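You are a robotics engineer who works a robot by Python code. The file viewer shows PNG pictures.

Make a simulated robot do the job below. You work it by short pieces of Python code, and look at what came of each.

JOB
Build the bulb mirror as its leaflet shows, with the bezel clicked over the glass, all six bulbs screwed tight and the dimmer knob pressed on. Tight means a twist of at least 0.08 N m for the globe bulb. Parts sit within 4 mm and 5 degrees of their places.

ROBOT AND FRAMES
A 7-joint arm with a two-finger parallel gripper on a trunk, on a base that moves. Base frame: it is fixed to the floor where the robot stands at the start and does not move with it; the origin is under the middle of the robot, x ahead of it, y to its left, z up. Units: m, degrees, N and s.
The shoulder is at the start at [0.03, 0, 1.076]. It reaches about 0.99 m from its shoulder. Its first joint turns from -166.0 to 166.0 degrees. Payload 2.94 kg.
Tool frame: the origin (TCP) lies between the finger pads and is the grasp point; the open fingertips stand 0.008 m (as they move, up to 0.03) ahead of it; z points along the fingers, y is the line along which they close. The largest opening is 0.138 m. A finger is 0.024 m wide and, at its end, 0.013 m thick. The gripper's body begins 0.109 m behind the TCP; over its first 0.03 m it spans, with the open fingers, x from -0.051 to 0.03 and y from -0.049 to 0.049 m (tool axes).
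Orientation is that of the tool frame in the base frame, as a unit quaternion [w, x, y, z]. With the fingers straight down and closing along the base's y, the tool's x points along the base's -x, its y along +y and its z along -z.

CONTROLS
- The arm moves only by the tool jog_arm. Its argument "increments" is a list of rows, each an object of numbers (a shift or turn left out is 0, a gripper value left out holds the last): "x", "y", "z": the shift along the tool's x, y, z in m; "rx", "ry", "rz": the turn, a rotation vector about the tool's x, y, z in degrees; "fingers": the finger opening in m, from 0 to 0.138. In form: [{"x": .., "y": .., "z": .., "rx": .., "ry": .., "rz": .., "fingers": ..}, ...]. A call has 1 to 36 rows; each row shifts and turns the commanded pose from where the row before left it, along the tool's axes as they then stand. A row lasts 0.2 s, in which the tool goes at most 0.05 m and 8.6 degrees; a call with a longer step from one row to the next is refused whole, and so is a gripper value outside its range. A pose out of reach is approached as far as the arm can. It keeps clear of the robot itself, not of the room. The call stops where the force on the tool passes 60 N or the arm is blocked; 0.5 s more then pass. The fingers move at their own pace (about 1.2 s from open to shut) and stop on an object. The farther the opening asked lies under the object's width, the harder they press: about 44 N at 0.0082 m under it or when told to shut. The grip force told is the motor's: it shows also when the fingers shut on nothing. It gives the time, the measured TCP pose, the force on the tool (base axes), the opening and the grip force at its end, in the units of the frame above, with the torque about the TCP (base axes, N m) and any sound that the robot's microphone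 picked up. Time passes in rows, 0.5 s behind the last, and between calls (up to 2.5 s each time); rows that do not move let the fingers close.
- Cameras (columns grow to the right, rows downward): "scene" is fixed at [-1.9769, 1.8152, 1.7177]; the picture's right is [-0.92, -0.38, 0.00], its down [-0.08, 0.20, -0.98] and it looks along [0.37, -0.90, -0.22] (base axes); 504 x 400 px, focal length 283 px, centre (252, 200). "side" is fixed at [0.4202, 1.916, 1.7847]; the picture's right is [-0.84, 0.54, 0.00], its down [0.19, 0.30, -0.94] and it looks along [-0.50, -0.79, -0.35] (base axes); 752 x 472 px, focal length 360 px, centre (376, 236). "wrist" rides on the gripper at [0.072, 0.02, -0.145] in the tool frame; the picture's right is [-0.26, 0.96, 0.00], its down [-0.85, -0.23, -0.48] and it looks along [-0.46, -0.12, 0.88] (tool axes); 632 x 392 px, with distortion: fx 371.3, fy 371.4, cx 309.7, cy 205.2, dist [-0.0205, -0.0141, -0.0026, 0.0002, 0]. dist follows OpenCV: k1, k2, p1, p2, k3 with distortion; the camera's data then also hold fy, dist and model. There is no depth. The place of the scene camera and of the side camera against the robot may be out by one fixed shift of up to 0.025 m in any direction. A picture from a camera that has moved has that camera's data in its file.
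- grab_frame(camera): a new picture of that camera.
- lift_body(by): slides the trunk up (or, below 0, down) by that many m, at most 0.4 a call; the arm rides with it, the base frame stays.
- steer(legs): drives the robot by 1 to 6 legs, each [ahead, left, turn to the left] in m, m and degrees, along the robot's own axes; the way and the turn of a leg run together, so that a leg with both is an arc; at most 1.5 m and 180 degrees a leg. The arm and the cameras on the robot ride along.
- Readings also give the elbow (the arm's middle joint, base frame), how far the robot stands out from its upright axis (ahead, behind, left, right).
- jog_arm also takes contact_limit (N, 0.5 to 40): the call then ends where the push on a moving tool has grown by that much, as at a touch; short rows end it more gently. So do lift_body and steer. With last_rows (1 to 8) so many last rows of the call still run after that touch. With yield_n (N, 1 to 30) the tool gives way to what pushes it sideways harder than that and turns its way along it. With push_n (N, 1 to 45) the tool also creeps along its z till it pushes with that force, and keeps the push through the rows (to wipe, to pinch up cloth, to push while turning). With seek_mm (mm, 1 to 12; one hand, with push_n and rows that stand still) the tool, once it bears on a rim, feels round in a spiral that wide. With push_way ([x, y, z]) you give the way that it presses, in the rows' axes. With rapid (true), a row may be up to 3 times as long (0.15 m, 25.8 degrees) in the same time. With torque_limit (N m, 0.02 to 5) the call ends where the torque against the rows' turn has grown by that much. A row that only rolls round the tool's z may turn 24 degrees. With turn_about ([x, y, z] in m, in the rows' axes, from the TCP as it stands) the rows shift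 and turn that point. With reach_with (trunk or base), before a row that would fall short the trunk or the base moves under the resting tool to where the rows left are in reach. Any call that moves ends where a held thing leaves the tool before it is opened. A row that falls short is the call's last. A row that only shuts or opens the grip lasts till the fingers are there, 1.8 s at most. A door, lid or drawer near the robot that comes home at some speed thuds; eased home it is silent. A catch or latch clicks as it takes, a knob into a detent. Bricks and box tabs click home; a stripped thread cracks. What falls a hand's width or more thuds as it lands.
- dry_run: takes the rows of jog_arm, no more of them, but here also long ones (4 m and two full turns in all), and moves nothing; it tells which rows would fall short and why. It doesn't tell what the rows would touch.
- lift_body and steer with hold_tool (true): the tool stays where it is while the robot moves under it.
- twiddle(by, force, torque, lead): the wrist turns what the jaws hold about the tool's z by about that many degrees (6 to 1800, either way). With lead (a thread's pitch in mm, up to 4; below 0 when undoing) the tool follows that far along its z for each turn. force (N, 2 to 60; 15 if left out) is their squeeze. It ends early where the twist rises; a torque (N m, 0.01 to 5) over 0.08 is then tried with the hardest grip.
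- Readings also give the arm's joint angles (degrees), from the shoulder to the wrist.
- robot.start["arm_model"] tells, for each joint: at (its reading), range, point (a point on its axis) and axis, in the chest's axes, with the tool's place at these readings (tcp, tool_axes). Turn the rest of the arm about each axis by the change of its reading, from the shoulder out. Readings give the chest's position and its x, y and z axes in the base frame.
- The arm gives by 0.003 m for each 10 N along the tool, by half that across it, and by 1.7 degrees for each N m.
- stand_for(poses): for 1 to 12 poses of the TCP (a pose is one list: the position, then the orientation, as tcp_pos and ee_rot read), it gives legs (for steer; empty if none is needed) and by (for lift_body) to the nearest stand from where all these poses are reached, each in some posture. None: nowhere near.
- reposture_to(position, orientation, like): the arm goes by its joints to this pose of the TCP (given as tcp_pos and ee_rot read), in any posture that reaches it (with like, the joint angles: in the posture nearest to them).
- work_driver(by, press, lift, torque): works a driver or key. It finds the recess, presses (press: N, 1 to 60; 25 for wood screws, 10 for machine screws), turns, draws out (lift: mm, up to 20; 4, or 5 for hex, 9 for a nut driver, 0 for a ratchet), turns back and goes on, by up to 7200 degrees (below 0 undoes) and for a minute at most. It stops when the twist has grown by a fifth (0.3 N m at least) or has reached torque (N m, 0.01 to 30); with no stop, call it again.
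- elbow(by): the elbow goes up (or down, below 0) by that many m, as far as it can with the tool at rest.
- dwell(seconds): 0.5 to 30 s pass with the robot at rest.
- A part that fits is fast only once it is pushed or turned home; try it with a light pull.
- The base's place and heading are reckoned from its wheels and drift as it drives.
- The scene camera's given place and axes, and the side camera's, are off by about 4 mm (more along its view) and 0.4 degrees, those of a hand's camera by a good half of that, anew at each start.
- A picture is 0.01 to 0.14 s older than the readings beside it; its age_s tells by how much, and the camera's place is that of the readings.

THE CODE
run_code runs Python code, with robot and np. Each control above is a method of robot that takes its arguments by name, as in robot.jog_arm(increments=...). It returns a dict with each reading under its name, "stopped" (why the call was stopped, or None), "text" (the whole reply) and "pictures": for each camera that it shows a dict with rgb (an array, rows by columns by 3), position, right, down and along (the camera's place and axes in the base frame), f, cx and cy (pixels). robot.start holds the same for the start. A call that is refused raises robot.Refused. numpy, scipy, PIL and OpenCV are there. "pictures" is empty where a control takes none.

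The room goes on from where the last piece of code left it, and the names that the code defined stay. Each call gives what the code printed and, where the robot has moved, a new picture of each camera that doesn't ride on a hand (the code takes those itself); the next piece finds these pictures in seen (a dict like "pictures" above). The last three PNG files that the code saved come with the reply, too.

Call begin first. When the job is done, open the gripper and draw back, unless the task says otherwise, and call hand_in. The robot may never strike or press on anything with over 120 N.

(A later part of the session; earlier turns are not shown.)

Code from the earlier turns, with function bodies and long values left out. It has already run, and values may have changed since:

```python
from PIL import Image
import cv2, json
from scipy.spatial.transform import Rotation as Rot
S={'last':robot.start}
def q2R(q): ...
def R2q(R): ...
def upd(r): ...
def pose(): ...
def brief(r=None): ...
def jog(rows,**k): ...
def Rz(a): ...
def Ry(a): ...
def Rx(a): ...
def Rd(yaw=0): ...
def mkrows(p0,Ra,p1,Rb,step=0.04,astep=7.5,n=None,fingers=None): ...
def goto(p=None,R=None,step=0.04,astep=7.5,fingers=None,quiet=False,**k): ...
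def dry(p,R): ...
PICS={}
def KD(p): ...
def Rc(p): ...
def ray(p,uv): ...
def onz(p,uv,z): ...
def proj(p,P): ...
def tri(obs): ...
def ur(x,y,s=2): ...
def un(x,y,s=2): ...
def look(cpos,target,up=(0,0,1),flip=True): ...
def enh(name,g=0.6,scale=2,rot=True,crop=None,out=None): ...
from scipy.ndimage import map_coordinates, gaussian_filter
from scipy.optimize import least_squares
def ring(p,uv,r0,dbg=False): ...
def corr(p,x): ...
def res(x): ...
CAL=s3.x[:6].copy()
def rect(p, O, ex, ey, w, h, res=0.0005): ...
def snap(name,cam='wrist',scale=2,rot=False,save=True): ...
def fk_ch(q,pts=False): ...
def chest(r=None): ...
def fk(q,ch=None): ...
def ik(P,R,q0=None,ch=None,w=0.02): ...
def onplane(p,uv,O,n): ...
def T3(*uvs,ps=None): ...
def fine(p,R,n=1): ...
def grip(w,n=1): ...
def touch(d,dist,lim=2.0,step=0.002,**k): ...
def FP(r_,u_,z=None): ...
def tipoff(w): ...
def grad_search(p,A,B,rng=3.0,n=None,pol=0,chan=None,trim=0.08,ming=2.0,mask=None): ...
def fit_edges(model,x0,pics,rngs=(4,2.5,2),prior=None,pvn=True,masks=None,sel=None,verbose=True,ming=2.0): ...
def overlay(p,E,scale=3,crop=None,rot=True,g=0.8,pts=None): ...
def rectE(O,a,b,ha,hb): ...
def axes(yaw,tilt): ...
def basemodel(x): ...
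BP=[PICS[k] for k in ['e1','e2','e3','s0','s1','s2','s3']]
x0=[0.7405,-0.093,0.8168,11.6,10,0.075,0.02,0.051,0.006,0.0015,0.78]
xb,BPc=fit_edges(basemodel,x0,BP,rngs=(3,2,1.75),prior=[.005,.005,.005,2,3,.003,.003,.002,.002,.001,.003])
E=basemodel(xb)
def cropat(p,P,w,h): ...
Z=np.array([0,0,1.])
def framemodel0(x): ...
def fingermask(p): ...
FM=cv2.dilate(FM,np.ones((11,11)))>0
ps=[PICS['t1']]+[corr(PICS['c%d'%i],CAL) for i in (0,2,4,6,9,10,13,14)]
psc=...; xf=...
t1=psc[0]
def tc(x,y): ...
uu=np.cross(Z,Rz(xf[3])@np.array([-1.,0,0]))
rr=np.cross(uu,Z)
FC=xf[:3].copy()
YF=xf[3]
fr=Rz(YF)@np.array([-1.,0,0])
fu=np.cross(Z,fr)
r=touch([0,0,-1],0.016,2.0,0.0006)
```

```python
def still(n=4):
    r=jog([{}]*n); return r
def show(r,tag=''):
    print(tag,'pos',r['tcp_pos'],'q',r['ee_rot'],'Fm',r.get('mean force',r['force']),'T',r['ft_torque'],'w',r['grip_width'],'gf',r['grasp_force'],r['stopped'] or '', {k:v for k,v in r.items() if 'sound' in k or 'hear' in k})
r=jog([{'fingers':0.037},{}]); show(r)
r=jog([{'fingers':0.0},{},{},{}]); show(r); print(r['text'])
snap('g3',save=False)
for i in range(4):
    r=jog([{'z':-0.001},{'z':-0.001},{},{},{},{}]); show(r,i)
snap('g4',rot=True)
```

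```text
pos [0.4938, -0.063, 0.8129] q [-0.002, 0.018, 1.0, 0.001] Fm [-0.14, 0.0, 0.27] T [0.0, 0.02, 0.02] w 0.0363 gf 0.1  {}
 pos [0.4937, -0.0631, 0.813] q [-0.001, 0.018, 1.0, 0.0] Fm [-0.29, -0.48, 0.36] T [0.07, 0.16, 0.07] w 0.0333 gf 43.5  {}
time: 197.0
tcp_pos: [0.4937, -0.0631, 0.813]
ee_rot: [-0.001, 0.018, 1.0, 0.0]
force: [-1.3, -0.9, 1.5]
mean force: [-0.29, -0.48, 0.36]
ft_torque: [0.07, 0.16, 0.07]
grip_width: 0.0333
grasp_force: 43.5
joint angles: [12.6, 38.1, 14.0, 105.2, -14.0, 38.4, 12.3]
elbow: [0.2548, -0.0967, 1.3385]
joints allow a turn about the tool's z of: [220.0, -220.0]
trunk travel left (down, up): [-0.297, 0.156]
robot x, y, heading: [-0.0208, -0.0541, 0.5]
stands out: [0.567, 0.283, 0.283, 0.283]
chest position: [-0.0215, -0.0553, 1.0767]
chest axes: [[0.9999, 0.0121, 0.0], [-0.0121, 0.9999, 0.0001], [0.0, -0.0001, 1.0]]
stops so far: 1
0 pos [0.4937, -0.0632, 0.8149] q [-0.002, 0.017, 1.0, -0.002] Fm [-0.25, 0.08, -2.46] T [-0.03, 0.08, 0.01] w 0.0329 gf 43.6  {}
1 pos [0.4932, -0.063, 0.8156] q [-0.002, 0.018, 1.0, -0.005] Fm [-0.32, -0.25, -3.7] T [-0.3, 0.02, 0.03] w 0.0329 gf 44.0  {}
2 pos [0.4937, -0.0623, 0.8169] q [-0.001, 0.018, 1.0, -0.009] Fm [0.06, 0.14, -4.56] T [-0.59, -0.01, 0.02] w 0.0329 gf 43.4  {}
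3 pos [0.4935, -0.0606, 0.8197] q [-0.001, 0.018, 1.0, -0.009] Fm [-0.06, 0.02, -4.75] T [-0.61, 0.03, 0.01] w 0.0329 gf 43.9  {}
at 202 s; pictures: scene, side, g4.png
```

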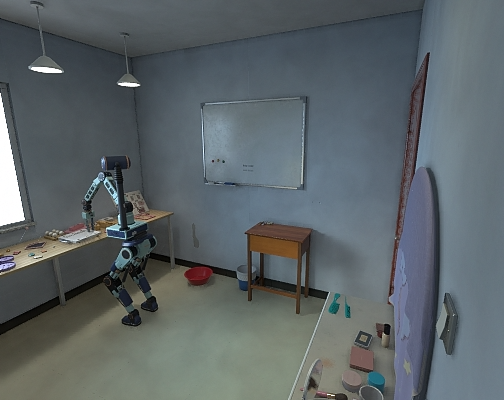

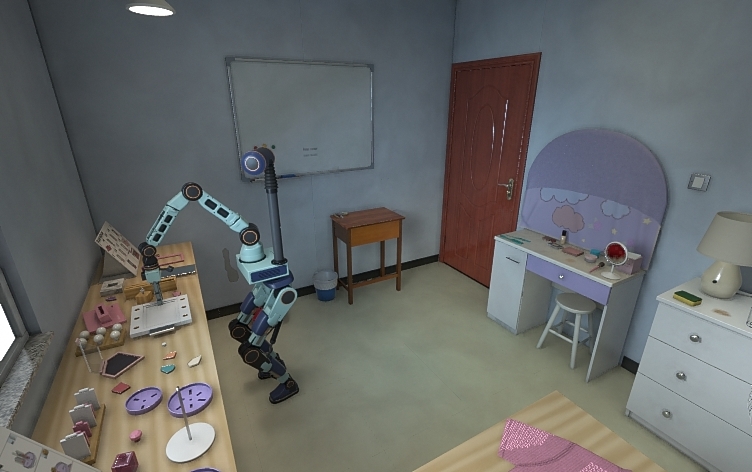

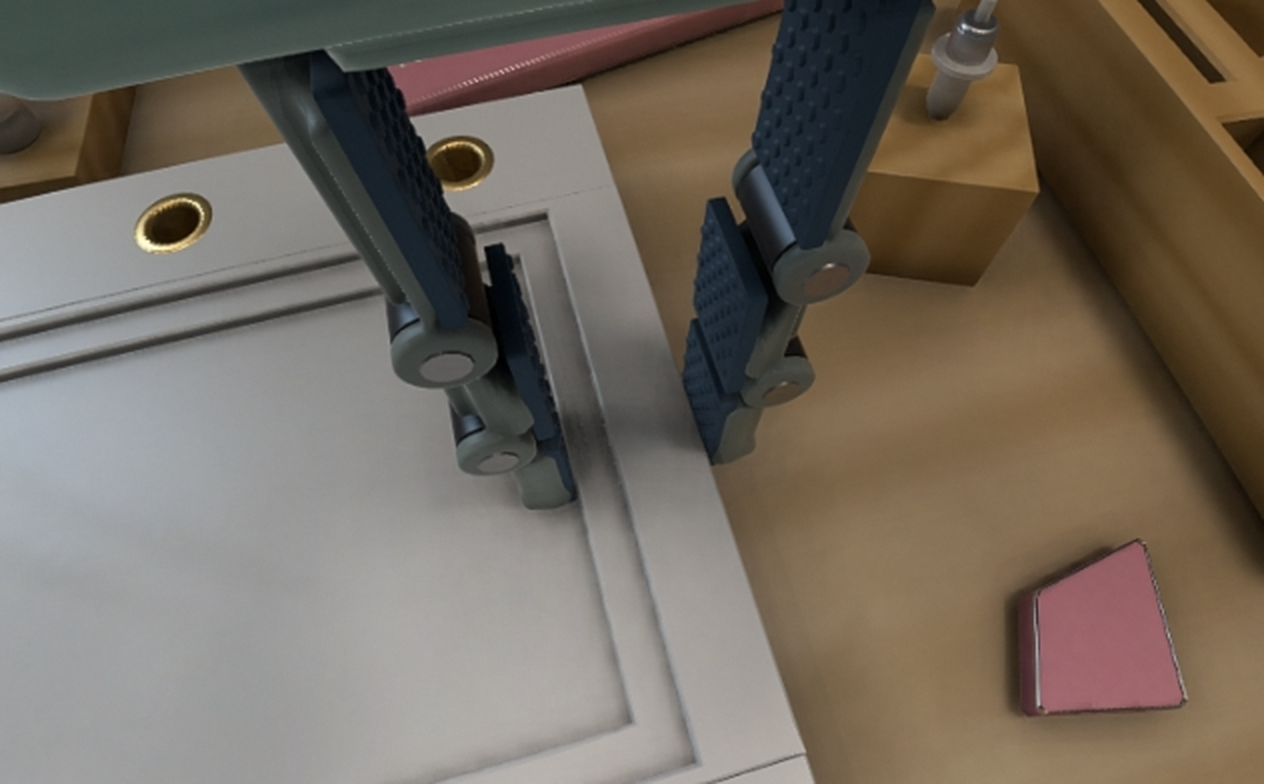

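```python
ks=['c%d'%i for i in range(16)]+['a1','a2','a3','a4','a5','l1','l2','l3','l4','b1','b2','b3','b4','b5']
cp=np.array([PICS[k]['tcp'][1].T@(PICS[k]['position']-PICS[k]['tcp'][0]) for k in ks]); cr=Rot.from_matrix([PICS[k]['tcp'][1].T@Rc(PICS[k]) for k in ks]).mean().as_matrix()
print(cp.mean(0),cp.std(0))
TCAM=corr(dict(position=cp.mean(0),right=cr[:,0],down=cr[:,1],along=cr[:,2]),CAL); print(TCAM)
def intool(p):
    q=dict(p); q.update(TCAM); return q
def pose6(x,Rn): return np.array(x[:3]),Rot.from_rotvec(np.radians(x[3:6])).as_matrix()@Rn
FE=rectE(np.zeros(3),np.eye(3)[0],np.eye(3)[1],0.125,0.13)
def tf(E,O,R): return [(O+R@A,O+R@B) for A,B in E]
RN_F=np.array([[1,0,0],[0,-1,0],[0,0,-1.]]).T
SKF=np.array([[s*0.101,v,0] for s in (1,-1) for v in (0.085,0,-0.085)])
def inhand_frame(p,x0=None,show=False):
    q=intool(p); x0=np.array([0,0.1133,0.0225,0,0,0]) if x0 is None else x0
    O,R=pose6(x0,RN_F)
    o=ring(q,proj(q,O+R@SKF[4])[0],16)
    def m(x): return tf(FE,*pose6(x,RN_F))+tf([(np.array([-0.0755,0.1085,0]),np.array([0.0755,0.1085,0])),(np.array([-0.0755,0.1085,0]),np.array([-0.0755,-0.1085,0]))],*pose6(x,RN_F))
    return o
for i in range(3):
    r=upd(robot.dwell(seconds=1.5)); show(r); snap('g5',save=False)
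    print([np.round(inhand_frame(PICS[k])[0],2) for k in ['g3','g4','g5']])
```

```text
[ 0.0709  0.0195 -0.1447] [0.0008 0.001  0.0008]
{'position': array([ 0.0733,  0.0164, -0.1469]), 'right': array([-0.2595,  0.9657, -0.0006]), 'down': array([-0.8486, -0.2283, -0.4772]), 'along': array([-0.461 , -0.1234,  0.8788])}
 pos [0.4935, -0.0606, 0.8197] q [-0.001, 0.018, 1.0, -0.009] Fm [-0.14, 0.02, -4.95] T [-0.58, 0.02, -0.02] w 0.0329 gf 44.0  {}
[array([545.24, 279.45]), array([544.88, 279.41]), array([544.84, 279.44])]
 pos [0.4935, -0.0606, 0.8197] q [-0.001, 0.018, 1.0, -0.009] Fm [-0.12, -0.17, -4.7] T [-0.57, 0.02, 0.01] w 0.0329 gf 43.9  {}
[array([545.24, 279.45]), array([544.88, 279.41]), array([544.81, 279.44])]
 pos [0.4935, -0.0606, 0.8197] q [-0.001, 0.018, 1.0, -0.009] Fm [0.02, -0.19, -4.93] T [-0.58, 0.0, 0.0] w 0.0329 gf 43.9  {}
[array([545.24, 279.45]), array([544.88, 279.41]), array([544.77, 279.43])]
at 207 s; pictures: scene, side
```

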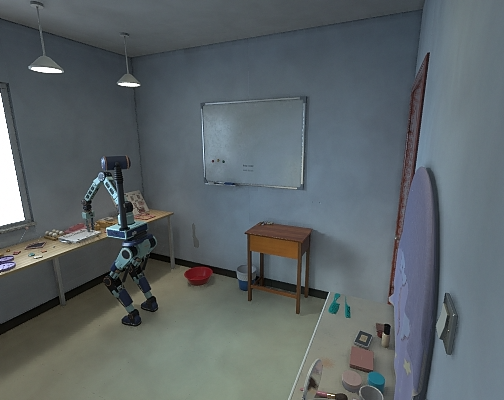

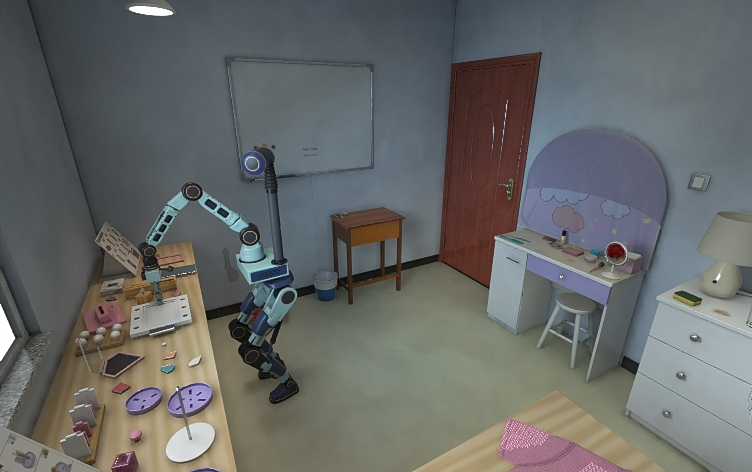

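```python
from scipy.spatial.transform import Slerp
def interp(way,step=0.015,astep=3.0):
    out=[way[0]]
    for (p0,Ra),(p1,Rb) in zip(way[:-1],way[1:]):
        ang=np.degrees(Rot.from_matrix(Ra.T@Rb).magnitude()); n=max(1,int(np.ceil(max(np.linalg.norm(p1-p0)/step,ang/astep))))
        sl=Slerp([0,1],Rot.from_matrix([Ra,Rb]))
        for i in range(1,n+1): out.append((p0+(p1-p0)*i/n,sl(i/n).as_matrix()))
    return out
def rows_of(ps):
    rows=[]
    for (p0,Ra),(p1,Rb) in zip(ps[:-1],ps[1:]): rows+=mkrows(p0,Ra,p1,Rb,n=1)
    return rows
def run_rows(rows,**k):
    for i in range(0,len(rows),36):
        r=jog(rows[i:i+36],**k)
        if r['stopped'] or 'out of reach' in r['text']: print('!!',r['text']); break
    return r
def simik(ps,every=1,ch=None,q=None):
    q=np.array(S['last']['joint angles']) if q is None else q
    for i,(P,R) in enumerate(ps):
        q,e,ea=ik(P,R,q,ch)
        if i%every==0 or i==len(ps)-1: print(i,np.round(P,3),np.round(q),round(e,1),round(ea,1),'elbow',np.round(fk(q,ch)[2][3],2))
    return q
# frame in hand
p3,R3=PICS['g3']['tcp']
RF0=np.stack([fr,fu,Z],1)
HO=R3.T@(FC-p3); HR=R3.T@RF0; print(HO,np.degrees(Rot.from_matrix(HR@RN_F.T).as_rotvec()))
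TIPF=np.array([0,-0.165,-0.010])
def tool_from_frame(Ptip,RF):
    Rt=RF@HR.T; return Ptip-RF@TIPF-Rt@HO,Rt
def frame_now():
    p,R=pose(); RF=R@HR; return p+R@HO+RF@TIPF,RF
tip0,RFa=frame_now(); print(tip0)
RUP=np.stack([fr,Z,np.cross(fr,Z)],1)
sr,su,sn=axes(xb[3],9.0); RS=np.stack([sr,su,sn],1); SLOT=xb[:3].copy()
RV=np.stack(axes(xb[3],0),1)
wayA=[(tip0,RFa),(tip0+[0,0,0.012],RF0),(np.array([0.497,0.06,0.805]),RUP)]
wayB=[wayA[-1],(np.array([0.50,0.04,0.85]),RUP),(np.array([0.62,-0.06,0.87]),RV),(SLOT+su*0.05,RS)]
psA=[tool_from_frame(*w) for w in interp(wayA,0.01,2.8)]; psB=[tool_from_frame(*w) for w in interp(wayB,0.012,3)]
print(len(psA),len(psB)); simik(psA[::3]+psB[::3]+psB[-1:],2)
print(robot.dry_run(increments=rows_of([pose()]+psA[3::3]+psB[::3]+psB[-1:]))['text'])
```

```text
[0.001  0.1121 0.0221] [-0.0017 -0.1146 -0.3965]
[0.5012 0.2158 0.7826]
36 53
0 [ 0.494 -0.061  0.82 ] [ 11.  37.  13. 105. -14.  39.  14.] 0.0 0.0 elbow [ 0.25 -0.09  1.34]
2 [ 0.493 -0.069  0.88 ] [  4.  31.  10. 104. -21.  49.  22.] 0.0 0.0 elbow [ 0.22 -0.06  1.37]
4 [ 0.494 -0.063  0.953] [ -8.  29.   6.  98. -32.  65.  33.] 0.0 0.0 elbow [ 0.21 -0.02  1.38]
6 [ 0.494 -0.038  1.014] [-19.  31.   4.  90. -41.  83.  40.] 0.0 0.0 elbow [0.21 0.02 1.37]
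8 [0.495 0.001 1.058] [-29.  39.   1.  81. -48. 100.  43.] 0.0 0.0 elbow [0.23 0.07 1.34]
10 [0.497 0.05  1.08 ] [-37.  49.  -2.  70. -56. 114.  41.] 0.0 0.0 elbow [0.24 0.13 1.28]
12 [0.498 0.092 1.082] [-53.  63. -28.  59. -48. 115.  30.] 0.0 0.0 elbow [0.22 0.2  1.21]
14 [0.503 0.069 1.128] [-54.  56. -30.  67. -52. 111.  28.] 0.0 0.0 elbow [0.21 0.19 1.25]
16 [0.514 0.05  1.131] [-60.  44. -29.  89. -62.  94.  37.] 0.0 0.0 elbow [0.16 0.17 1.31]
18 [0.526 0.029 1.135] [-63.  33. -30. 108. -78.  80.  47.] 0.0 0.0 elbow [0.12 0.14 1.36]
20 [0.539 0.005 1.138] [ -63.   22.  -32.  126. -101.   69.   59.] 0.0 0.0 elbow [0.1  0.08 1.4 ]
22 [ 0.555 -0.021  1.141] [ -56.   13.  -37.  138. -135.   62.   75.] 0.0 0.0 elbow [0.09 0.03 1.42]
24 [ 0.574 -0.048  1.145] [  71.   66.   96.  141. -164.   71.   16.] 0.8 0.9 elbow [ 0.15 -0.35  1.23]
26 [ 0.617 -0.07   1.147] [  76.   87.  102.  131. -160.   47.  -11.] 0.0 0.0 elbow [ 0.13 -0.39  1.1 ]
28 [ 0.704 -0.081  1.146] [  68.   81.   99.  113. -152.   38.  -15.] 0.0 0.0 elbow [ 0.18 -0.37  1.14]
30 [ 0.761 -0.089  1.145] [  61.   76.   95.  100. -144.   32.  -20.] 0.0 0.0 elbow [ 0.21 -0.34  1.16]
every row is in reach
at 207 s; pictures: scene, side
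```

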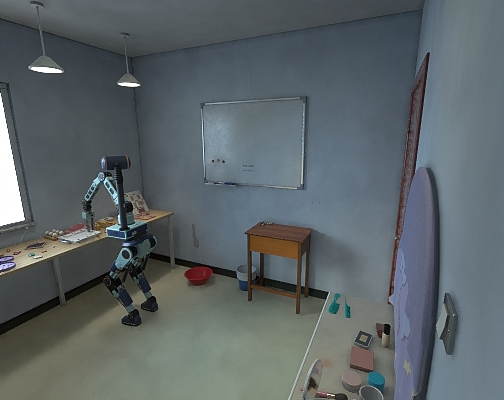

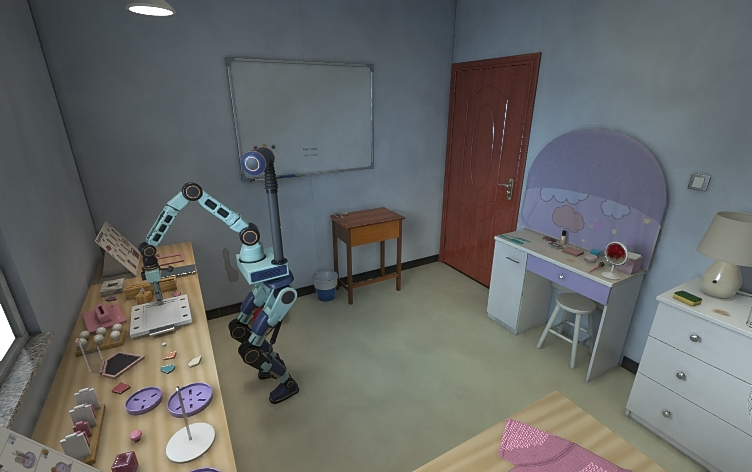

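```python
def RFy(yaw,tilt): return np.stack(axes(yaw,tilt),1)
print(RFy(YF-90,90)-RF0)
def fpath(keys,step=0.012,astep=3.0):
    out=[]
    for a,b in zip(keys[:-1],keys[1:]):
        a=np.array(a,float);b=np.array(b,float); n=int(np.ceil(max(np.linalg.norm(b[:3]-a[:3])/step,np.linalg.norm(b[3:]-a[3:])/astep,1)))
        for i in range(1,n+1):
            k=a+(b-a)*i/n; out.append(tool_from_frame(k[:3],RFy(k[3],k[4])))
    return out
kA=[[*tip0,YF-90,90],[0.501,0.215,0.795,YF-90,88],[0.49,0.15,0.805,YF-90,55]]
kB=[kA[-1],[0.44,0.0,0.815,xb[3],55]]
kC=[kB[-1],[0.56,-0.09,0.83,xb[3],25],[0.62,-0.10,0.865,xb[3],9],[*(SLOT+su*0.05),xb[3],9]]
psA,psB,psC=fpath(kA),fpath(kB),fpath(kC); print(len(psA),len(psB),len(psC))
simik(psA+psB+psC,4)
print(robot.dry_run(increments=rows_of([pose()]+(psA+psB+psC)[::3]+psC[-1:]))['text'])
```

```text
[[-0. -0.  0.]
 [ 0. -0.  0.]
 [ 0.  0.  0.]]
13 35 30
0 [ 0.493 -0.061  0.826] [ 12.  37.  14. 105. -14.  40.  13.] 0.0 0.0 elbow [ 0.25 -0.09  1.35]
4 [ 0.491 -0.069  0.882] [  4.  31.   9. 104. -21.  49.  22.] 0.0 0.0 elbow [ 0.22 -0.06  1.37]
8 [ 0.487 -0.069  0.939] [ -5.  27.   6. 101. -29.  61.  30.] 0.0 0.0 elbow [ 0.2  -0.03  1.38]
12 [ 0.484 -0.058  0.99 ] [-13.  27.   5.  97. -36.  73.  37.] 0.0 0.0 elbow [ 0.2  -0.01  1.38]
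16 [ 0.521 -0.072  0.991] [-11.  27.   5.  97. -41.  67.  27.] 0.0 0.0 elbow [ 0.2  -0.01  1.38]
20 [ 0.556 -0.078  0.993] [ -8.  27.   6.  97. -45.  60.  18.] 0.0 0.0 elbow [ 0.2  -0.02  1.38]
24 [ 0.588 -0.075  0.994] [ -6.  27.   8.  96. -47.  54.   8.] 0.0 0.0 elbow [ 0.2  -0.03  1.38]
28 [ 0.616 -0.065  0.995] [ -3.  27.  10.  96. -49.  47.  -2.] 0.0 0.0 elbow [ 0.2  -0.04  1.38]
32 [ 0.637 -0.049  0.996] [  0.  27.  13.  96. -49.  40. -12.] 0.0 0.0 elbow [ 0.2  -0.05  1.38]
36 [ 0.65  -0.028  0.997] [  4.  27.  17.  97. -48.  35. -24.] 0.0 0.0 elbow [ 0.2  -0.06  1.38]
40 [ 0.656 -0.004  0.998] [  9.  28.  23.  98. -45.  30. -37.] 0.0 0.0 elbow [ 0.2  -0.07  1.38]
44 [0.653 0.021 0.999] [ 16.  28.  31.  99. -42.  27. -51.] 0.0 0.0 elbow [ 0.2  -0.09  1.38]
48 [0.646 0.032 1.01 ] [ 24.  27.  39. 102. -39.  22. -63.] 0.0 0.0 elbow [ 0.19 -0.11  1.38]
52 [ 0.65  -0.002  1.044] [ 31.  22.  39. 108. -39.  10. -64.] 0.0 0.0 elbow [ 0.16 -0.12  1.4 ]
56 [ 0.65  -0.037  1.073] [ 37.  18.  39. 113. -40.  -3. -65.] 0.0 0.0 elbow [ 0.13 -0.12  1.41]
60 [ 0.646 -0.073  1.095] [ 42.  16.  36. 118. -40. -18. -67.] 0.0 0.0 elbow [ 0.12 -0.12  1.41]
64 [ 0.637 -0.089  1.13 ] [ 44.  14.  34. 123. -36. -32. -71.] 0.0 0.0 elbow [ 0.11 -0.12  1.42]
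68 [ 0.655 -0.096  1.144] [ 43.  17.  33. 121. -34. -38. -75.] 0.0 0.0 elbow [ 0.12 -0.13  1.41]
72 [ 0.702 -0.093  1.144] [ 39.  24.  32. 112. -32. -33. -78.] 0.0 0.0 elbow [ 0.15 -0.15  1.39]
76 [ 0.749 -0.09   1.145] [ 35.  30.  31. 103. -31. -29. -80.] 0.0 0.0 elbow [ 0.19 -0.16  1.37]
77 [ 0.761 -0.089  1.145] [ 34.  32.  31. 100. -31. -28. -80.] 0.0 0.0 elbow [ 0.2  -0.16  1.37]
every row is in reach
at 207 s; pictures: scene, side
```

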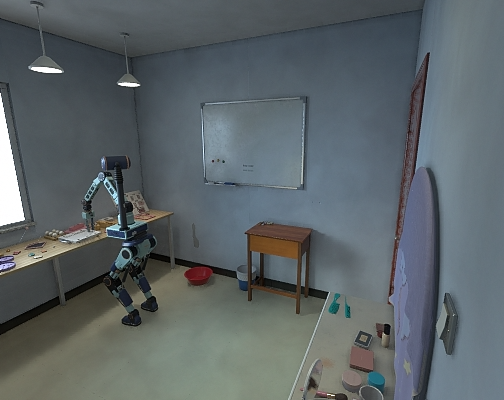

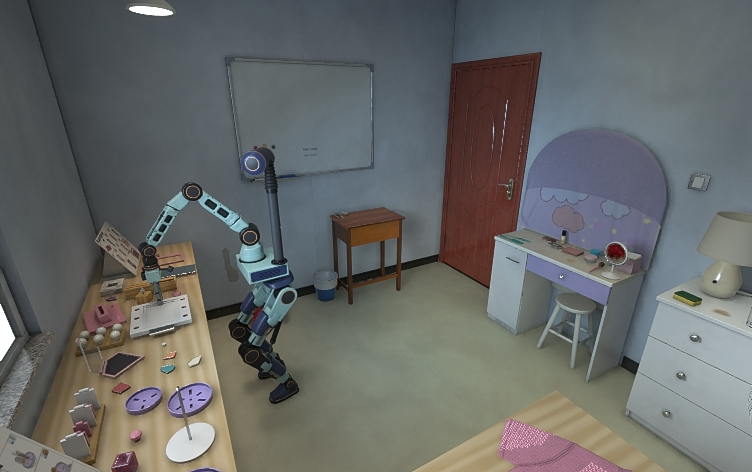

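```python
cmd=(p3+[0,0,0.008],R3)
psA=fpath(kA,0.006,1.8)
r=run_rows(rows_of([cmd]+psA)+[{},{}]); show(r); print(r['joint angles'],psA[-1][0]); cmd=psA[-1]
snap('g5',rot=True); print(inhand_frame(PICS['g5']))
```

```text
pos [0.4836, -0.0561, 0.9914] q [-0.008, 0.016, 0.954, -0.299] Fm [-0.21, 0.21, -4.38] T [-0.42, 0.02, -0.02] w 0.0329 gf 43.7  {}
[-13.8, 27.4, 4.1, 96.4, -35.9, 73.7, 36.2] [ 0.4842 -0.0585  0.9903]
(array([544.4089, 279.5196]), (28.09646224975586, 41.766075134277344), 0.005138608467808846)
at 212 s; pictures: scene, side, g5.png
```

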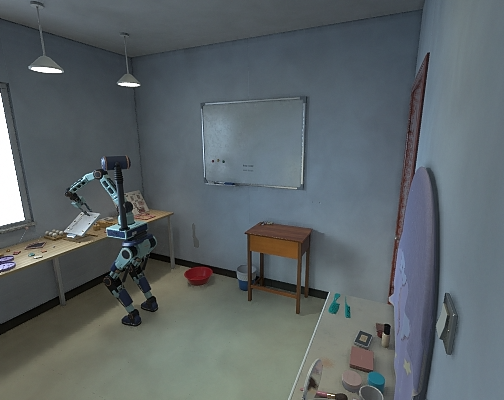

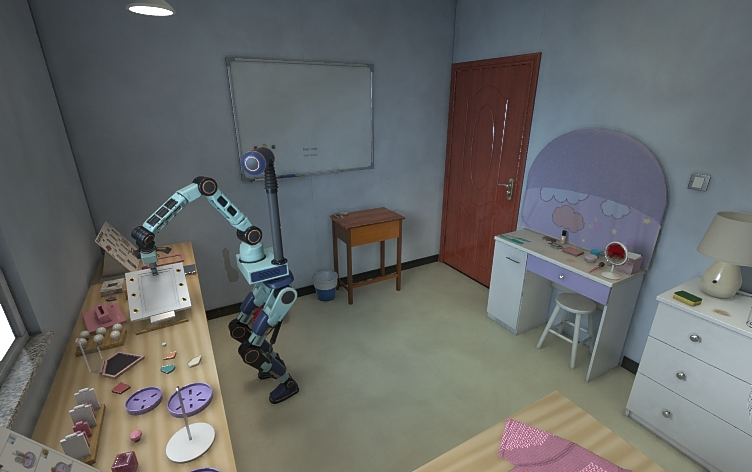

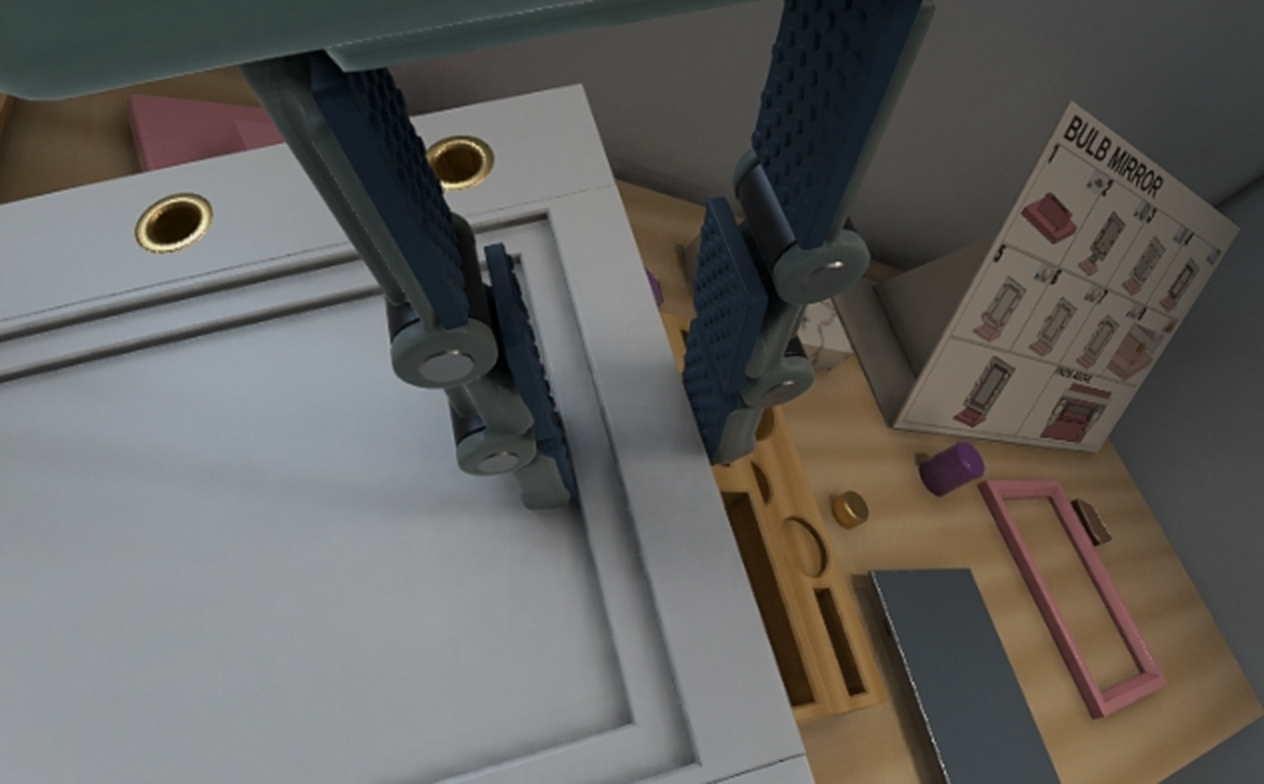

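```python
kB=[kA[-1],[0.44,0.0,0.825,xb[3],52]]
kC=[kB[-1],[0.52,-0.01,0.865,xb[3],32],[0.64,-0.07,0.875,xb[3],9]]
psB,psC=fpath(kB,0.01,2.9),fpath(kC,0.008,2.0)
r=run_rows(rows_of([cmd]+psB)); show(r); cmd=psB[-1]
if not r['stopped']:
    r=run_rows(rows_of([cmd]+psC)+[{},{}]); show(r); cmd=psC[-1]; print(r['joint angles'],cmd[0])
snap('g6',rot=True); print(inhand_frame(PICS['g6']))
```

```text
pos [0.6329, 0.0395, 1.0199] q [-0.252, 0.729, -0.602, 0.207] Fm [0.4, 0.0, -4.8] T [0.06, -0.37, -0.02] w 0.0329 gf 43.9  {}
 pos [0.6518, -0.0655, 1.1538] q [-0.502, 0.588, -0.482, 0.412] Fm [0.06, -0.36, -4.84] T [0.0, 0.12, 0.01] w 0.0329 gf 43.9  {}
[27.9, 13.6, 19.6, 122.3, -30.7, -38.2, -72.8] [ 0.6513 -0.0675  1.1537]
(array([544.579 , 279.8659]), (27.593332290649414, 41.94676208496094), 0.005268295469853974)
at 226 s; pictures: scene, side, g6.png
```

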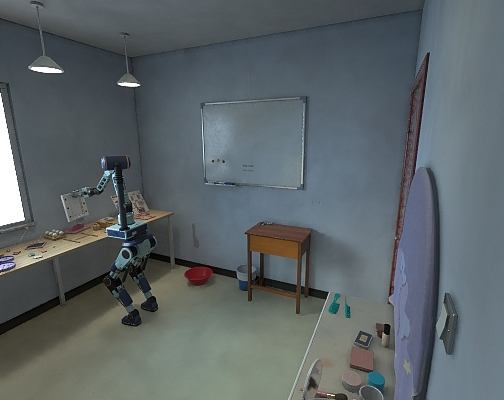

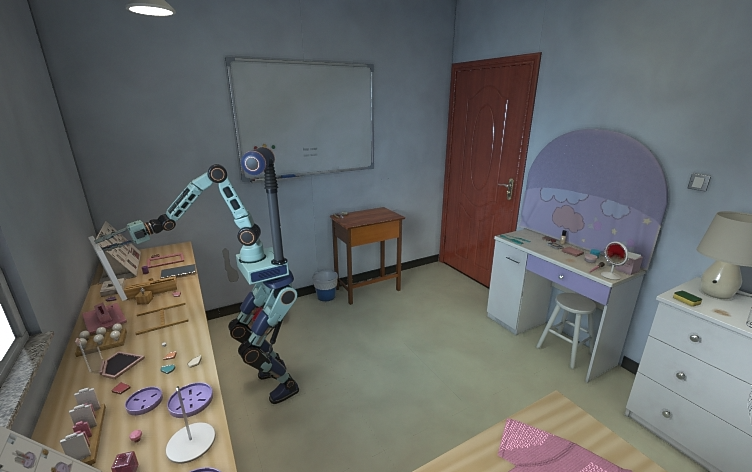

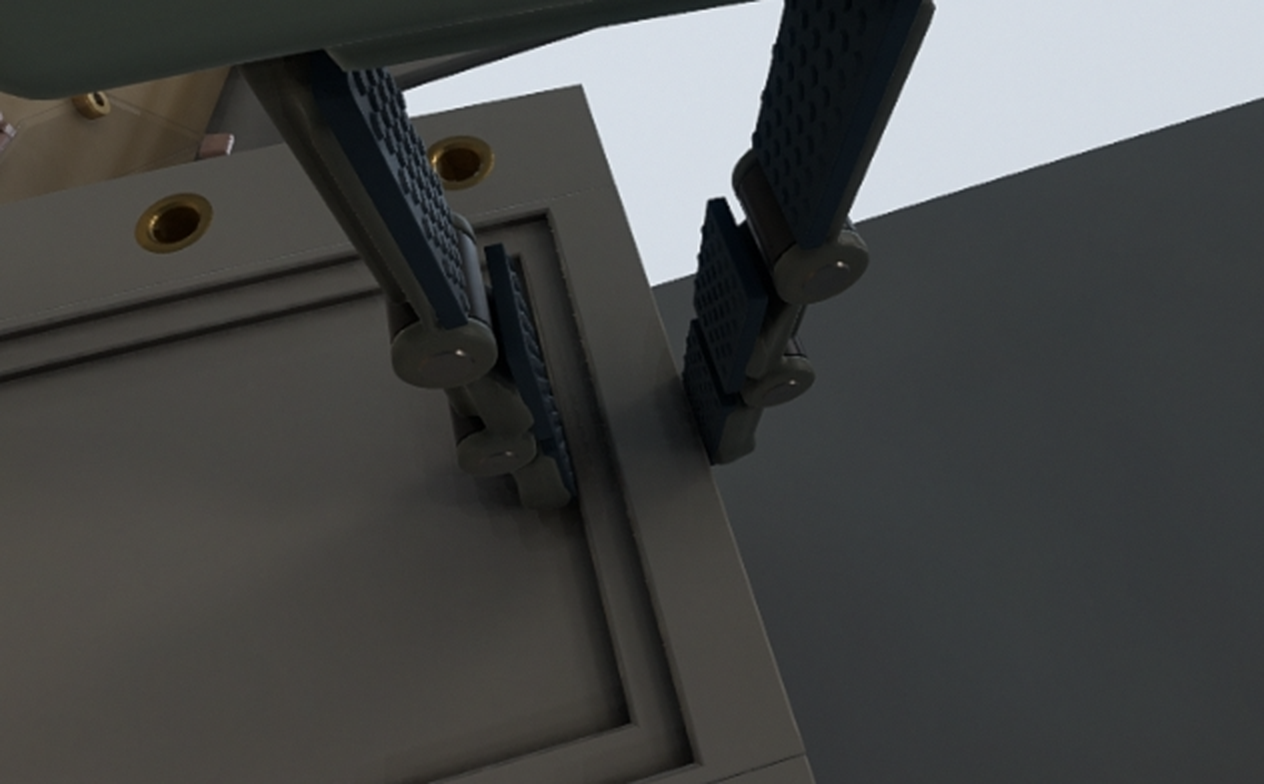

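```python
V=lambda *a: np.array(a,float)
EH=[(V(-0.125,0.13,0),V(-0.02,0.13,0)),(V(0.02,0.13,0),V(0.075,0.13,0)),(V(-0.125,0.13,0),V(-0.125,0.092,0)),(V(-0.125,0.045,0),V(-0.125,-0.04,0))]
def ring_pts(p,O,R,c,rad=0.01145):
    q=[O+R@(c+rad*V(np.cos(t),np.sin(t),0)) for t in np.linspace(0,2*np.pi,13)]; return list(zip(q[:-1],q[1:]))
def fit_hand(p):
    q=intool(p); x=np.array([0.001,0.1125,0.0221,0,0,0.])
    O,R=pose6(x,RN_F); o=ring(q,proj(q,O+R@SKF[4])[0],16)[0]
    for rng in (5,3,2):
        M=[]
        for k,(A,B) in enumerate(tf(EH,*pose6(x,RN_F))):
            for t,u,nn in grad_search(q,A,B,rng,n=20): M.append((k,t,*u,*nn))
        M=np.array(M); Kk=M[:,0].astype(int)
        def f(x):
            O,R=pose6(x,RN_F); E=np.array(tf(EH,O,R)); Pw=E[Kk,0]+(E[Kk,1]-E[Kk,0])*M[:,1:2]
            return np.r_[((proj(q,Pw)-M[:,2:4])*M[:,4:6]).sum(1)/0.5,(proj(q,O+R@SKF[4])[0]-o)/0.2,(x-[0,0.1125,0.0225,0,0,0])/[.005,.001,.0007,.4,.4,.4]]
        s=least_squares(f,x,x_scale=[1e-3]*3+[.1]*3,loss='soft_l1'); x=s.x
    return x,np.median(abs(s.fun[:len(M)]))*.5
for k in ['g2','g3','g4','g5','g6']:
    x,e=fit_hand(PICS[k]); O,R=pose6(x,RN_F); print(k,x,round(e,2),'tip',O+R@TIPF)
print('assumed',HO+HR@TIPF)
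```

```text
g2 [ 0.0005  0.1119  0.0229  0.1007 -0.1467 -0.4497] 0.07 tip [0.0018 0.2769 0.0332]
g3 [ 0.0002  0.1137  0.023   0.0764 -0.1944 -0.3288] 0.07 tip [0.0011 0.2787 0.0332]
g4 [-0.      0.1139  0.0233  0.4091 -0.2463 -0.2093] 0.08 tip [0.0006 0.2788 0.0345]
g5 [-0.0001  0.1137  0.0234  0.5334 -0.1997 -0.2012] 0.06 tip [0.0005 0.2786 0.0349]
g6 [-0.0003  0.1137  0.0231  0.3611 -0.0496 -0.2619] 0.07 tip [0.0005 0.2786 0.0342]
assumed [0.0021 0.2771 0.0321]
at 226 s; pictures: none, as the robot has not moved
```

```python
HO,HR=pose6([-0.0002,0.1137,0.0228,0.25,-0.05,-0.27],RN_F)
def track(target,step=0.008,astep=2.0,tail=2,**k):
    # move from the measured pose to the target
    r=run_rows(rows_of(interp([pose(),target],step,astep))+[{}]*tail,**k); return r
def ferr():
    t,RF=frame_now(); return np.round(RS.T@(t-SLOT)*1000,1),np.round(np.degrees(Rot.from_matrix(RS.T@RF).as_rotvec()),2)
track(tool_from_frame(SLOT+su*0.05,RS)); print(ferr())
track(tool_from_frame(SLOT+su*0.012,RS),0.005); print(ferr())
r=track(tool_from_frame(SLOT+su*0.006,RS),0.003,tail=4); print(ferr()); show(r)
def sidecrop(P,name='sc',w=120,h=120,k=8,cam='side'):
    p=robot.grab_frame(camera=cam)['pictures'][cam]; u=proj(p,np.array(P,float))[0].astype(int)
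    x0=max(0,u[0]-w//2);y0=max(0,u[1]-h//2)
    Image.fromarray(p['rgb'][y0:y0+h,x0:x0+w]).resize((w*k,h*k),Image.BICUBIC).save(name+'.png')
sidecrop(SLOT+[0,0,0.1])
```

```text
(array([-0.8, 49.5,  1.9]), array([-0.15, -0.06, -0.31]))
(array([ 0.1, 13.3, -0.7]), array([-0.02, -0.28,  0.21]))
(array([ 2.1,  5.6, -0.9]), array([0.32, 0.28, 0.28]))
 pos [0.7541, -0.0922, 1.1025] q [-0.503, 0.588, -0.482, 0.412] Fm [0.06, 0.15, -4.95] T [-0.05, 0.04, -0.01] w 0.0329 gf 43.8  {}
at 234 s; pictures: scene, side, sc.png
```

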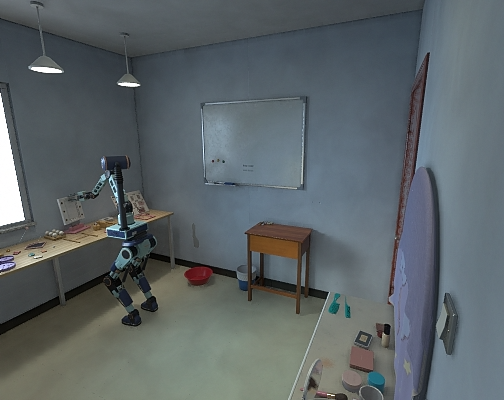

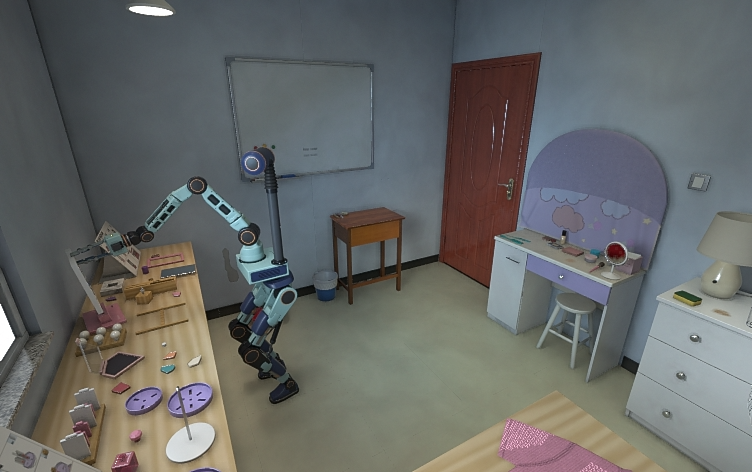

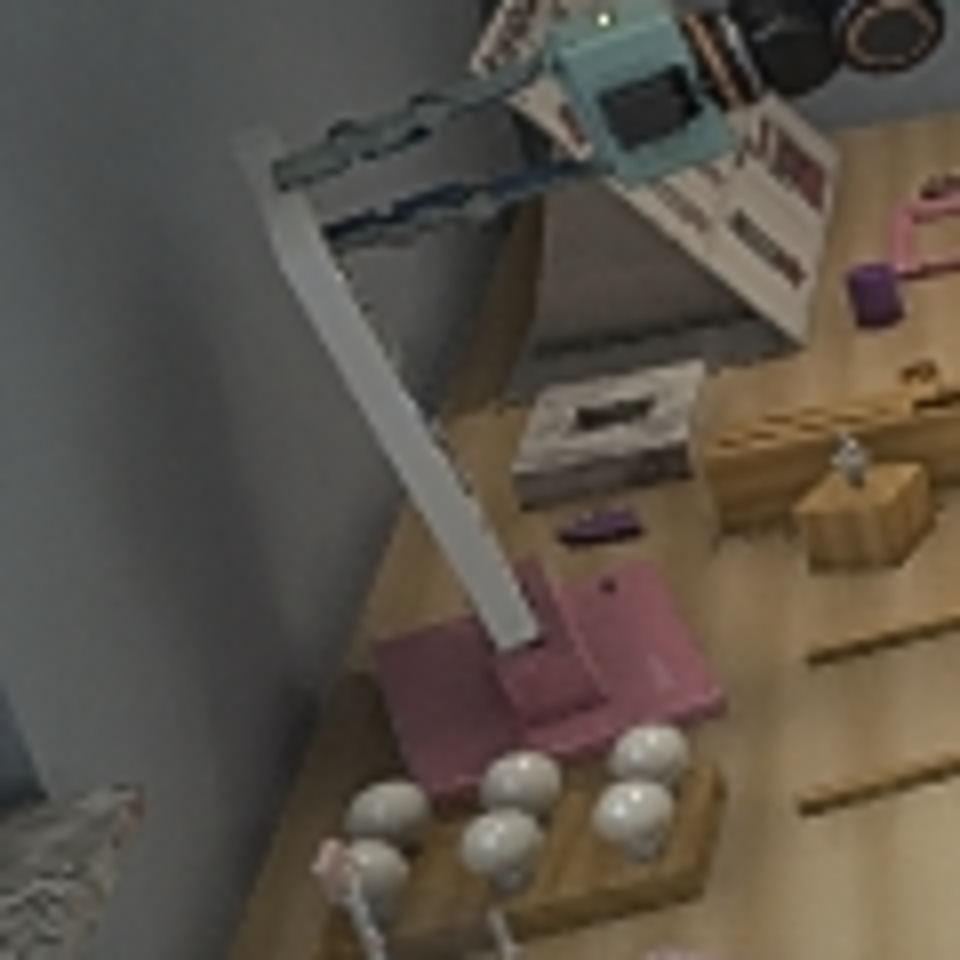

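```python
def rel(d,n=1,**k):
    p,R=pose(); s=R.T@np.array(d,float)/n
    return [dict(x=float(s[0]),y=float(s[1]),z=float(s[2]),**k) for i in range(n)]
jog(rel(-sr*0.0013+sn*0.0006)); print(ferr())
r=jog(rel(-su*0.018,18),contact_limit=3.0); show(r); print(ferr())
r=still(); show(r); print(ferr())
```

```text
(array([ 1.5,  5.1, -0.4]), array([0.32, 0.28, 0.28]))
 pos [0.7509, -0.0928, 1.0914] q [-0.502, 0.586, -0.484, 0.412] Fm [-0.9, -0.2, -3.0] T [-0.02, 0.1, -0.13] w 0.0329 gf 44.0 stopped in row 15: the force on the tool changed by as much as was asked; the commanded pose now lies on the row's line, as far along as the tool got {}
(array([ 1.3, -5.9,  0.8]), array([0.28, 0.02, 0.09]))
 pos [0.751, -0.0928, 1.0914] q [-0.502, 0.586, -0.484, 0.412] Fm [-0.06, 0.46, -3.82] T [0.07, 0.09, -0.16] w 0.0329 gf 43.9  {}
(array([ 1.3, -5.9,  0.7]), array([0.28, 0.02, 0.09]))
at 239 s; pictures: scene, side
```

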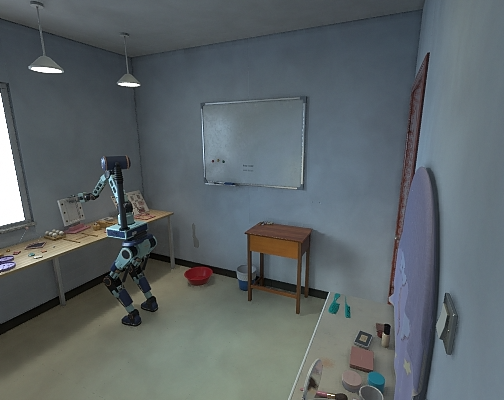

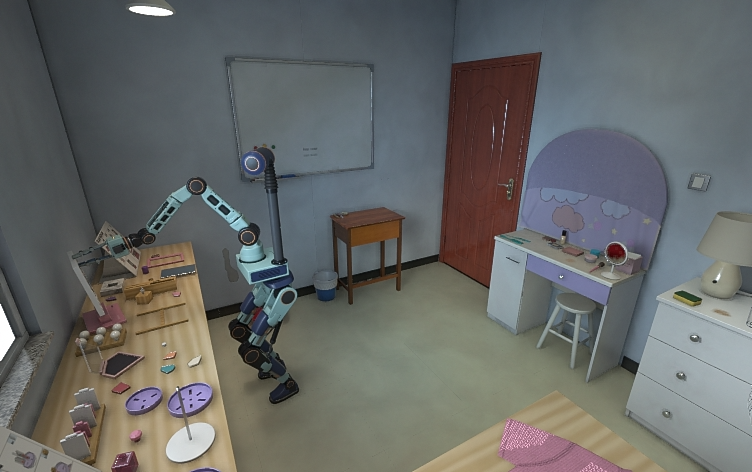

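```python
def relrot(d,rv,about):
    p,R=pose(); dR=Rot.from_rotvec(np.radians(np.array(rv,float))).as_matrix()
    return mkrows(p,R,about+dR@(p-about)+np.array(d,float),dR@R,n=1)
r=jog(relrot(-sr*0.0005,su*-0.5,frame_now()[0])+[{}]*4); show(r); print(ferr())
r=jog(rel(-su*0.012,12),contact_limit=4.0); r=still(); show(r); print(ferr())
```

```text
pos [0.75, -0.0914, 1.0901] q [-0.501, 0.587, -0.484, 0.413] Fm [0.25, -0.05, -4.9] T [-0.02, -0.08, -0.06] w 0.0329 gf 43.9  {}
(array([ 0.6, -7.3,  1.6]), array([ 0.21, -0.06,  0.25]))
 pos [0.7487, -0.0908, 1.0786] q [-0.5, 0.586, -0.485, 0.413] Fm [0.77, -1.02, -5.18] T [-0.31, -0.12, -0.01] w 0.0329 gf 43.5  {}
(array([ -0.5, -18.9,   1.2]), array([ 0.15, -0.22,  0.17]))
at 244 s; pictures: scene, side
```

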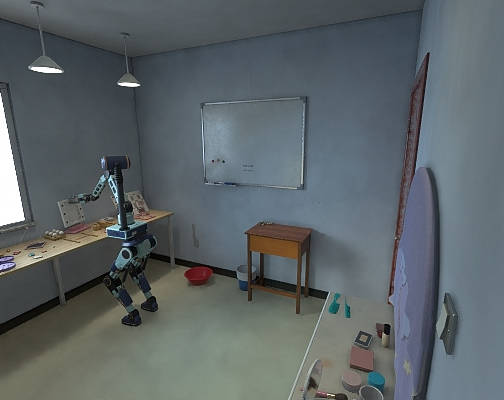

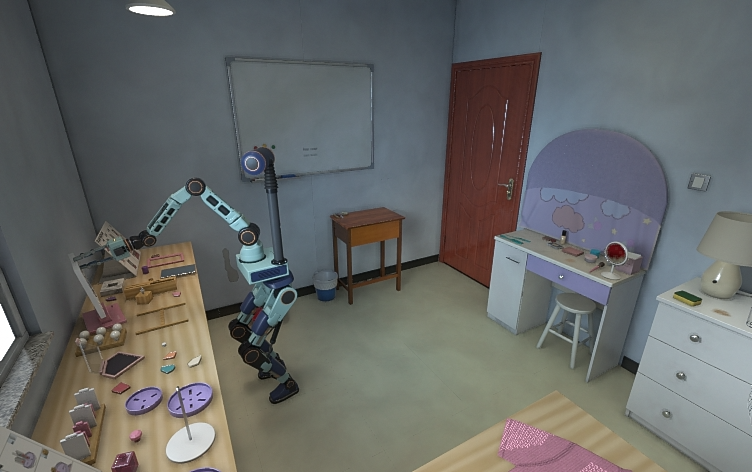

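```python
r=jog(rel([0.0012,-0.0018,0])+[{}]*4); show(r); print(ferr())
r=jog(rel(-su*0.022,22),contact_limit=6.0); show(r); print(r['text']); r=still(); show(r); print(ferr())
```

```text
pos [0.7502, -0.0928, 1.0783] q [-0.5, 0.587, -0.486, 0.411] Fm [0.16, -0.5, -4.7] T [-0.17, -0.05, 0.01] w 0.0329 gf 43.9  {}
(array([  1. , -19.2,   1.1]), array([-0.07, -0.09,  0.05]))
 pos [0.7485, -0.0937, 1.0623] q [-0.501, 0.586, -0.487, 0.412] Fm [0.5, 0.6, -1.2] T [-0.09, 0.16, 0.01] w 0.0329 gf 44.1 stopped in row 22: the force on the tool changed by as much as was asked; the commanded pose now lies on the row's line, as far along as the tool got {}
time: 249.7
tcp_pos: [0.7485, -0.0937, 1.0623]
ee_rot: [-0.501, 0.586, -0.487, 0.412]
force: [0.5, 0.6, -1.2]
ft_torque: [-0.09, 0.16, 0.01]
grip_width: 0.0329
grasp_force: 44.1
joint angles: [22.7, 35.7, 14.6, 105.4, -29.6, -41.3, -79.0]
elbow: [0.2297, -0.1361, 1.3503]
joints allow a turn about the tool's z of: [360.0, -210.0]
trunk travel left (down, up): [-0.297, 0.156]
robot x, y, heading: [-0.0208, -0.0541, 0.5]
stands out: [0.804, 0.283, 0.283, 0.283]
chest position: [-0.0216, -0.0557, 1.0772]
chest axes: [[0.9999, 0.0121, -0.0001], [-0.0121, 0.9999, -0.0001], [0.0001, 0.0001, 1.0]]
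stops so far: 1
stopped in row 22: the force on the tool changed by as much as was asked; the commanded pose now lies on the row's line, as far along as the tool got
 pos [0.7486, -0.0938, 1.0623] q [-0.501, 0.586, -0.487, 0.412] Fm [-0.19, 0.59, -1.6] T [-0.09, 0.16, -0.01] w 0.0329 gf 44.1  {}
(array([  1.2, -35.2,  -0.3]), array([ 0.07, -0.21, -0.07]))
at 251 s; pictures: scene, side
```

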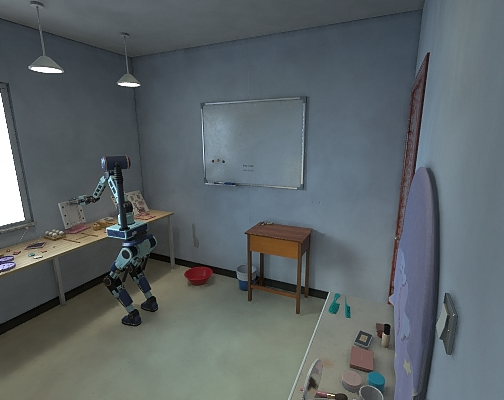

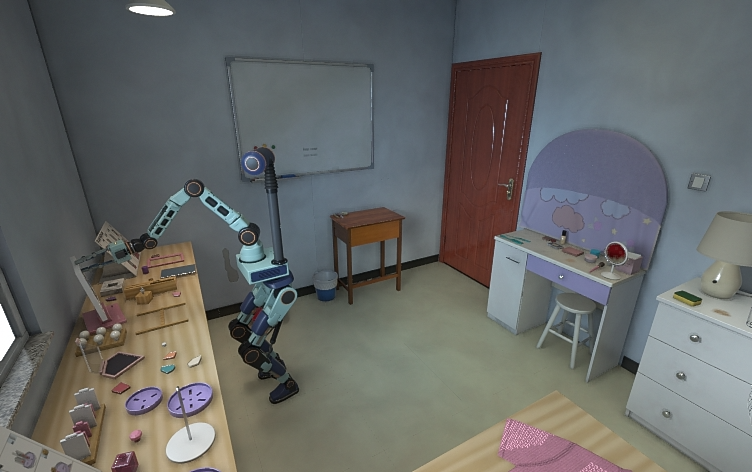

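```python
def extra(r):
    std=('time','tcp_pos','ee_rot','force:','mean force','ft_torque','grip_width','grasp_force','elbow','trunk','robot x','stands out','chest','joint','stops so')
    for l in r['text'].split('\n'):
        if not l.startswith(std): print('   >>',l)
def show(r,tag=''):
    print(tag,'pos',r['tcp_pos'],'q',r['ee_rot'],'F',r.get('mean force',r['force']),'T',r['ft_torque'],'w',r['grip_width'],'gf',r['grasp_force']); extra(r)
for i in range(4):
    r=jog(rel(-su*0.001,2)+[{}]*3); show(r,i); print(ferr())
    if r['mean force'][2]>16: break
```

```text
0 pos [0.7485, -0.0936, 1.0622] q [-0.5, 0.586, -0.486, 0.412] F [-1.0, 1.56, 1.85] T [-0.1, 0.31, 0.0] w 0.0329 gf 44.1
(array([  1.6, -35.3,  -0.2]), array([ 0.05, -0.21,  0.05]))
1 pos [0.746, -0.0919, 1.0618] q [-0.501, 0.586, -0.485, 0.413] F [-0.59, 2.53, 3.45] T [-0.13, 0.28, 0.02] w 0.0329 gf 44.2
(array([ -0.2, -35.9,   1.1]), array([ 0.22, -0.16,  0.12]))
2 pos [0.746, -0.0918, 1.0618] q [-0.501, 0.586, -0.485, 0.413] F [-0.44, 1.9, 5.11] T [-0.15, 0.24, 0.01] w 0.0329 gf 43.2
(array([ -0.3, -35.9,   1. ]), array([ 0.22, -0.16,  0.12]))
3 pos [0.746, -0.0919, 1.0617] q [-0.501, 0.586, -0.485, 0.413] F [-0.36, 2.09, 4.6] T [-0.12, 0.27, -0.04] w 0.0329 gf 43.5
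(array([ -0.2, -36. ,   1. ]), array([ 0.22, -0.16,  0.12]))
at 255 s; pictures: scene, side
```

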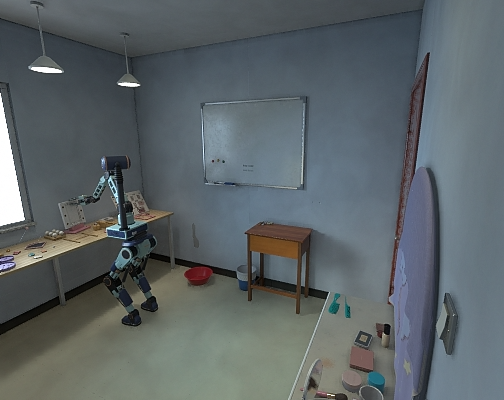

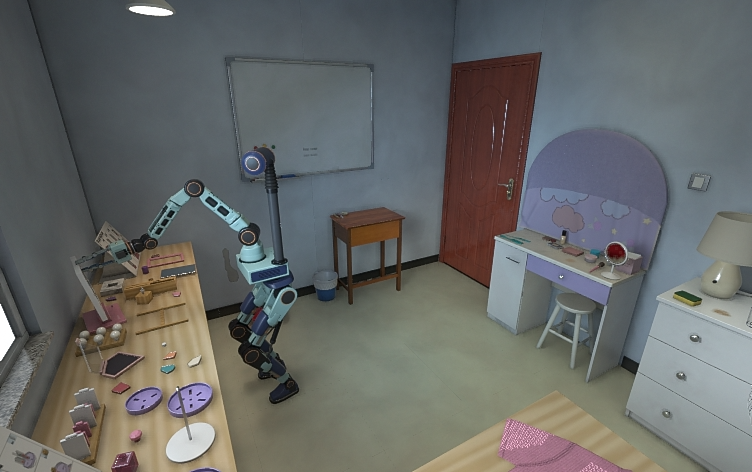

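```python
r=jog(rel(-su*0.008,10),contact_limit=14.0); show(r); r=still(); show(r); print(ferr())
snap('g7',rot=True); x,e=fit_hand(PICS['g7']); print(x,e)
```

```text
pos [0.7449, -0.0932, 1.0614] q [-0.504, 0.584, -0.481, 0.417] F [0.8, 2.0, 15.1] T [-0.08, 0.27, -0.04] w 0.0329 gf 43.2
 pos [0.7448, -0.0932, 1.0614] q [-0.505, 0.583, -0.481, 0.417] F [0.85, 1.89, 15.68] T [-0.05, 0.22, -0.01] w 0.0329 gf 43.5
(array([  1.5, -36. ,  -1.7]), array([ 1.07, -0.12,  0.27]))
[-0.      0.1135  0.022  -0.1285 -0.1417 -0.0886] 0.08259352874001402
at 258 s; pictures: scene, side, g7.png
```

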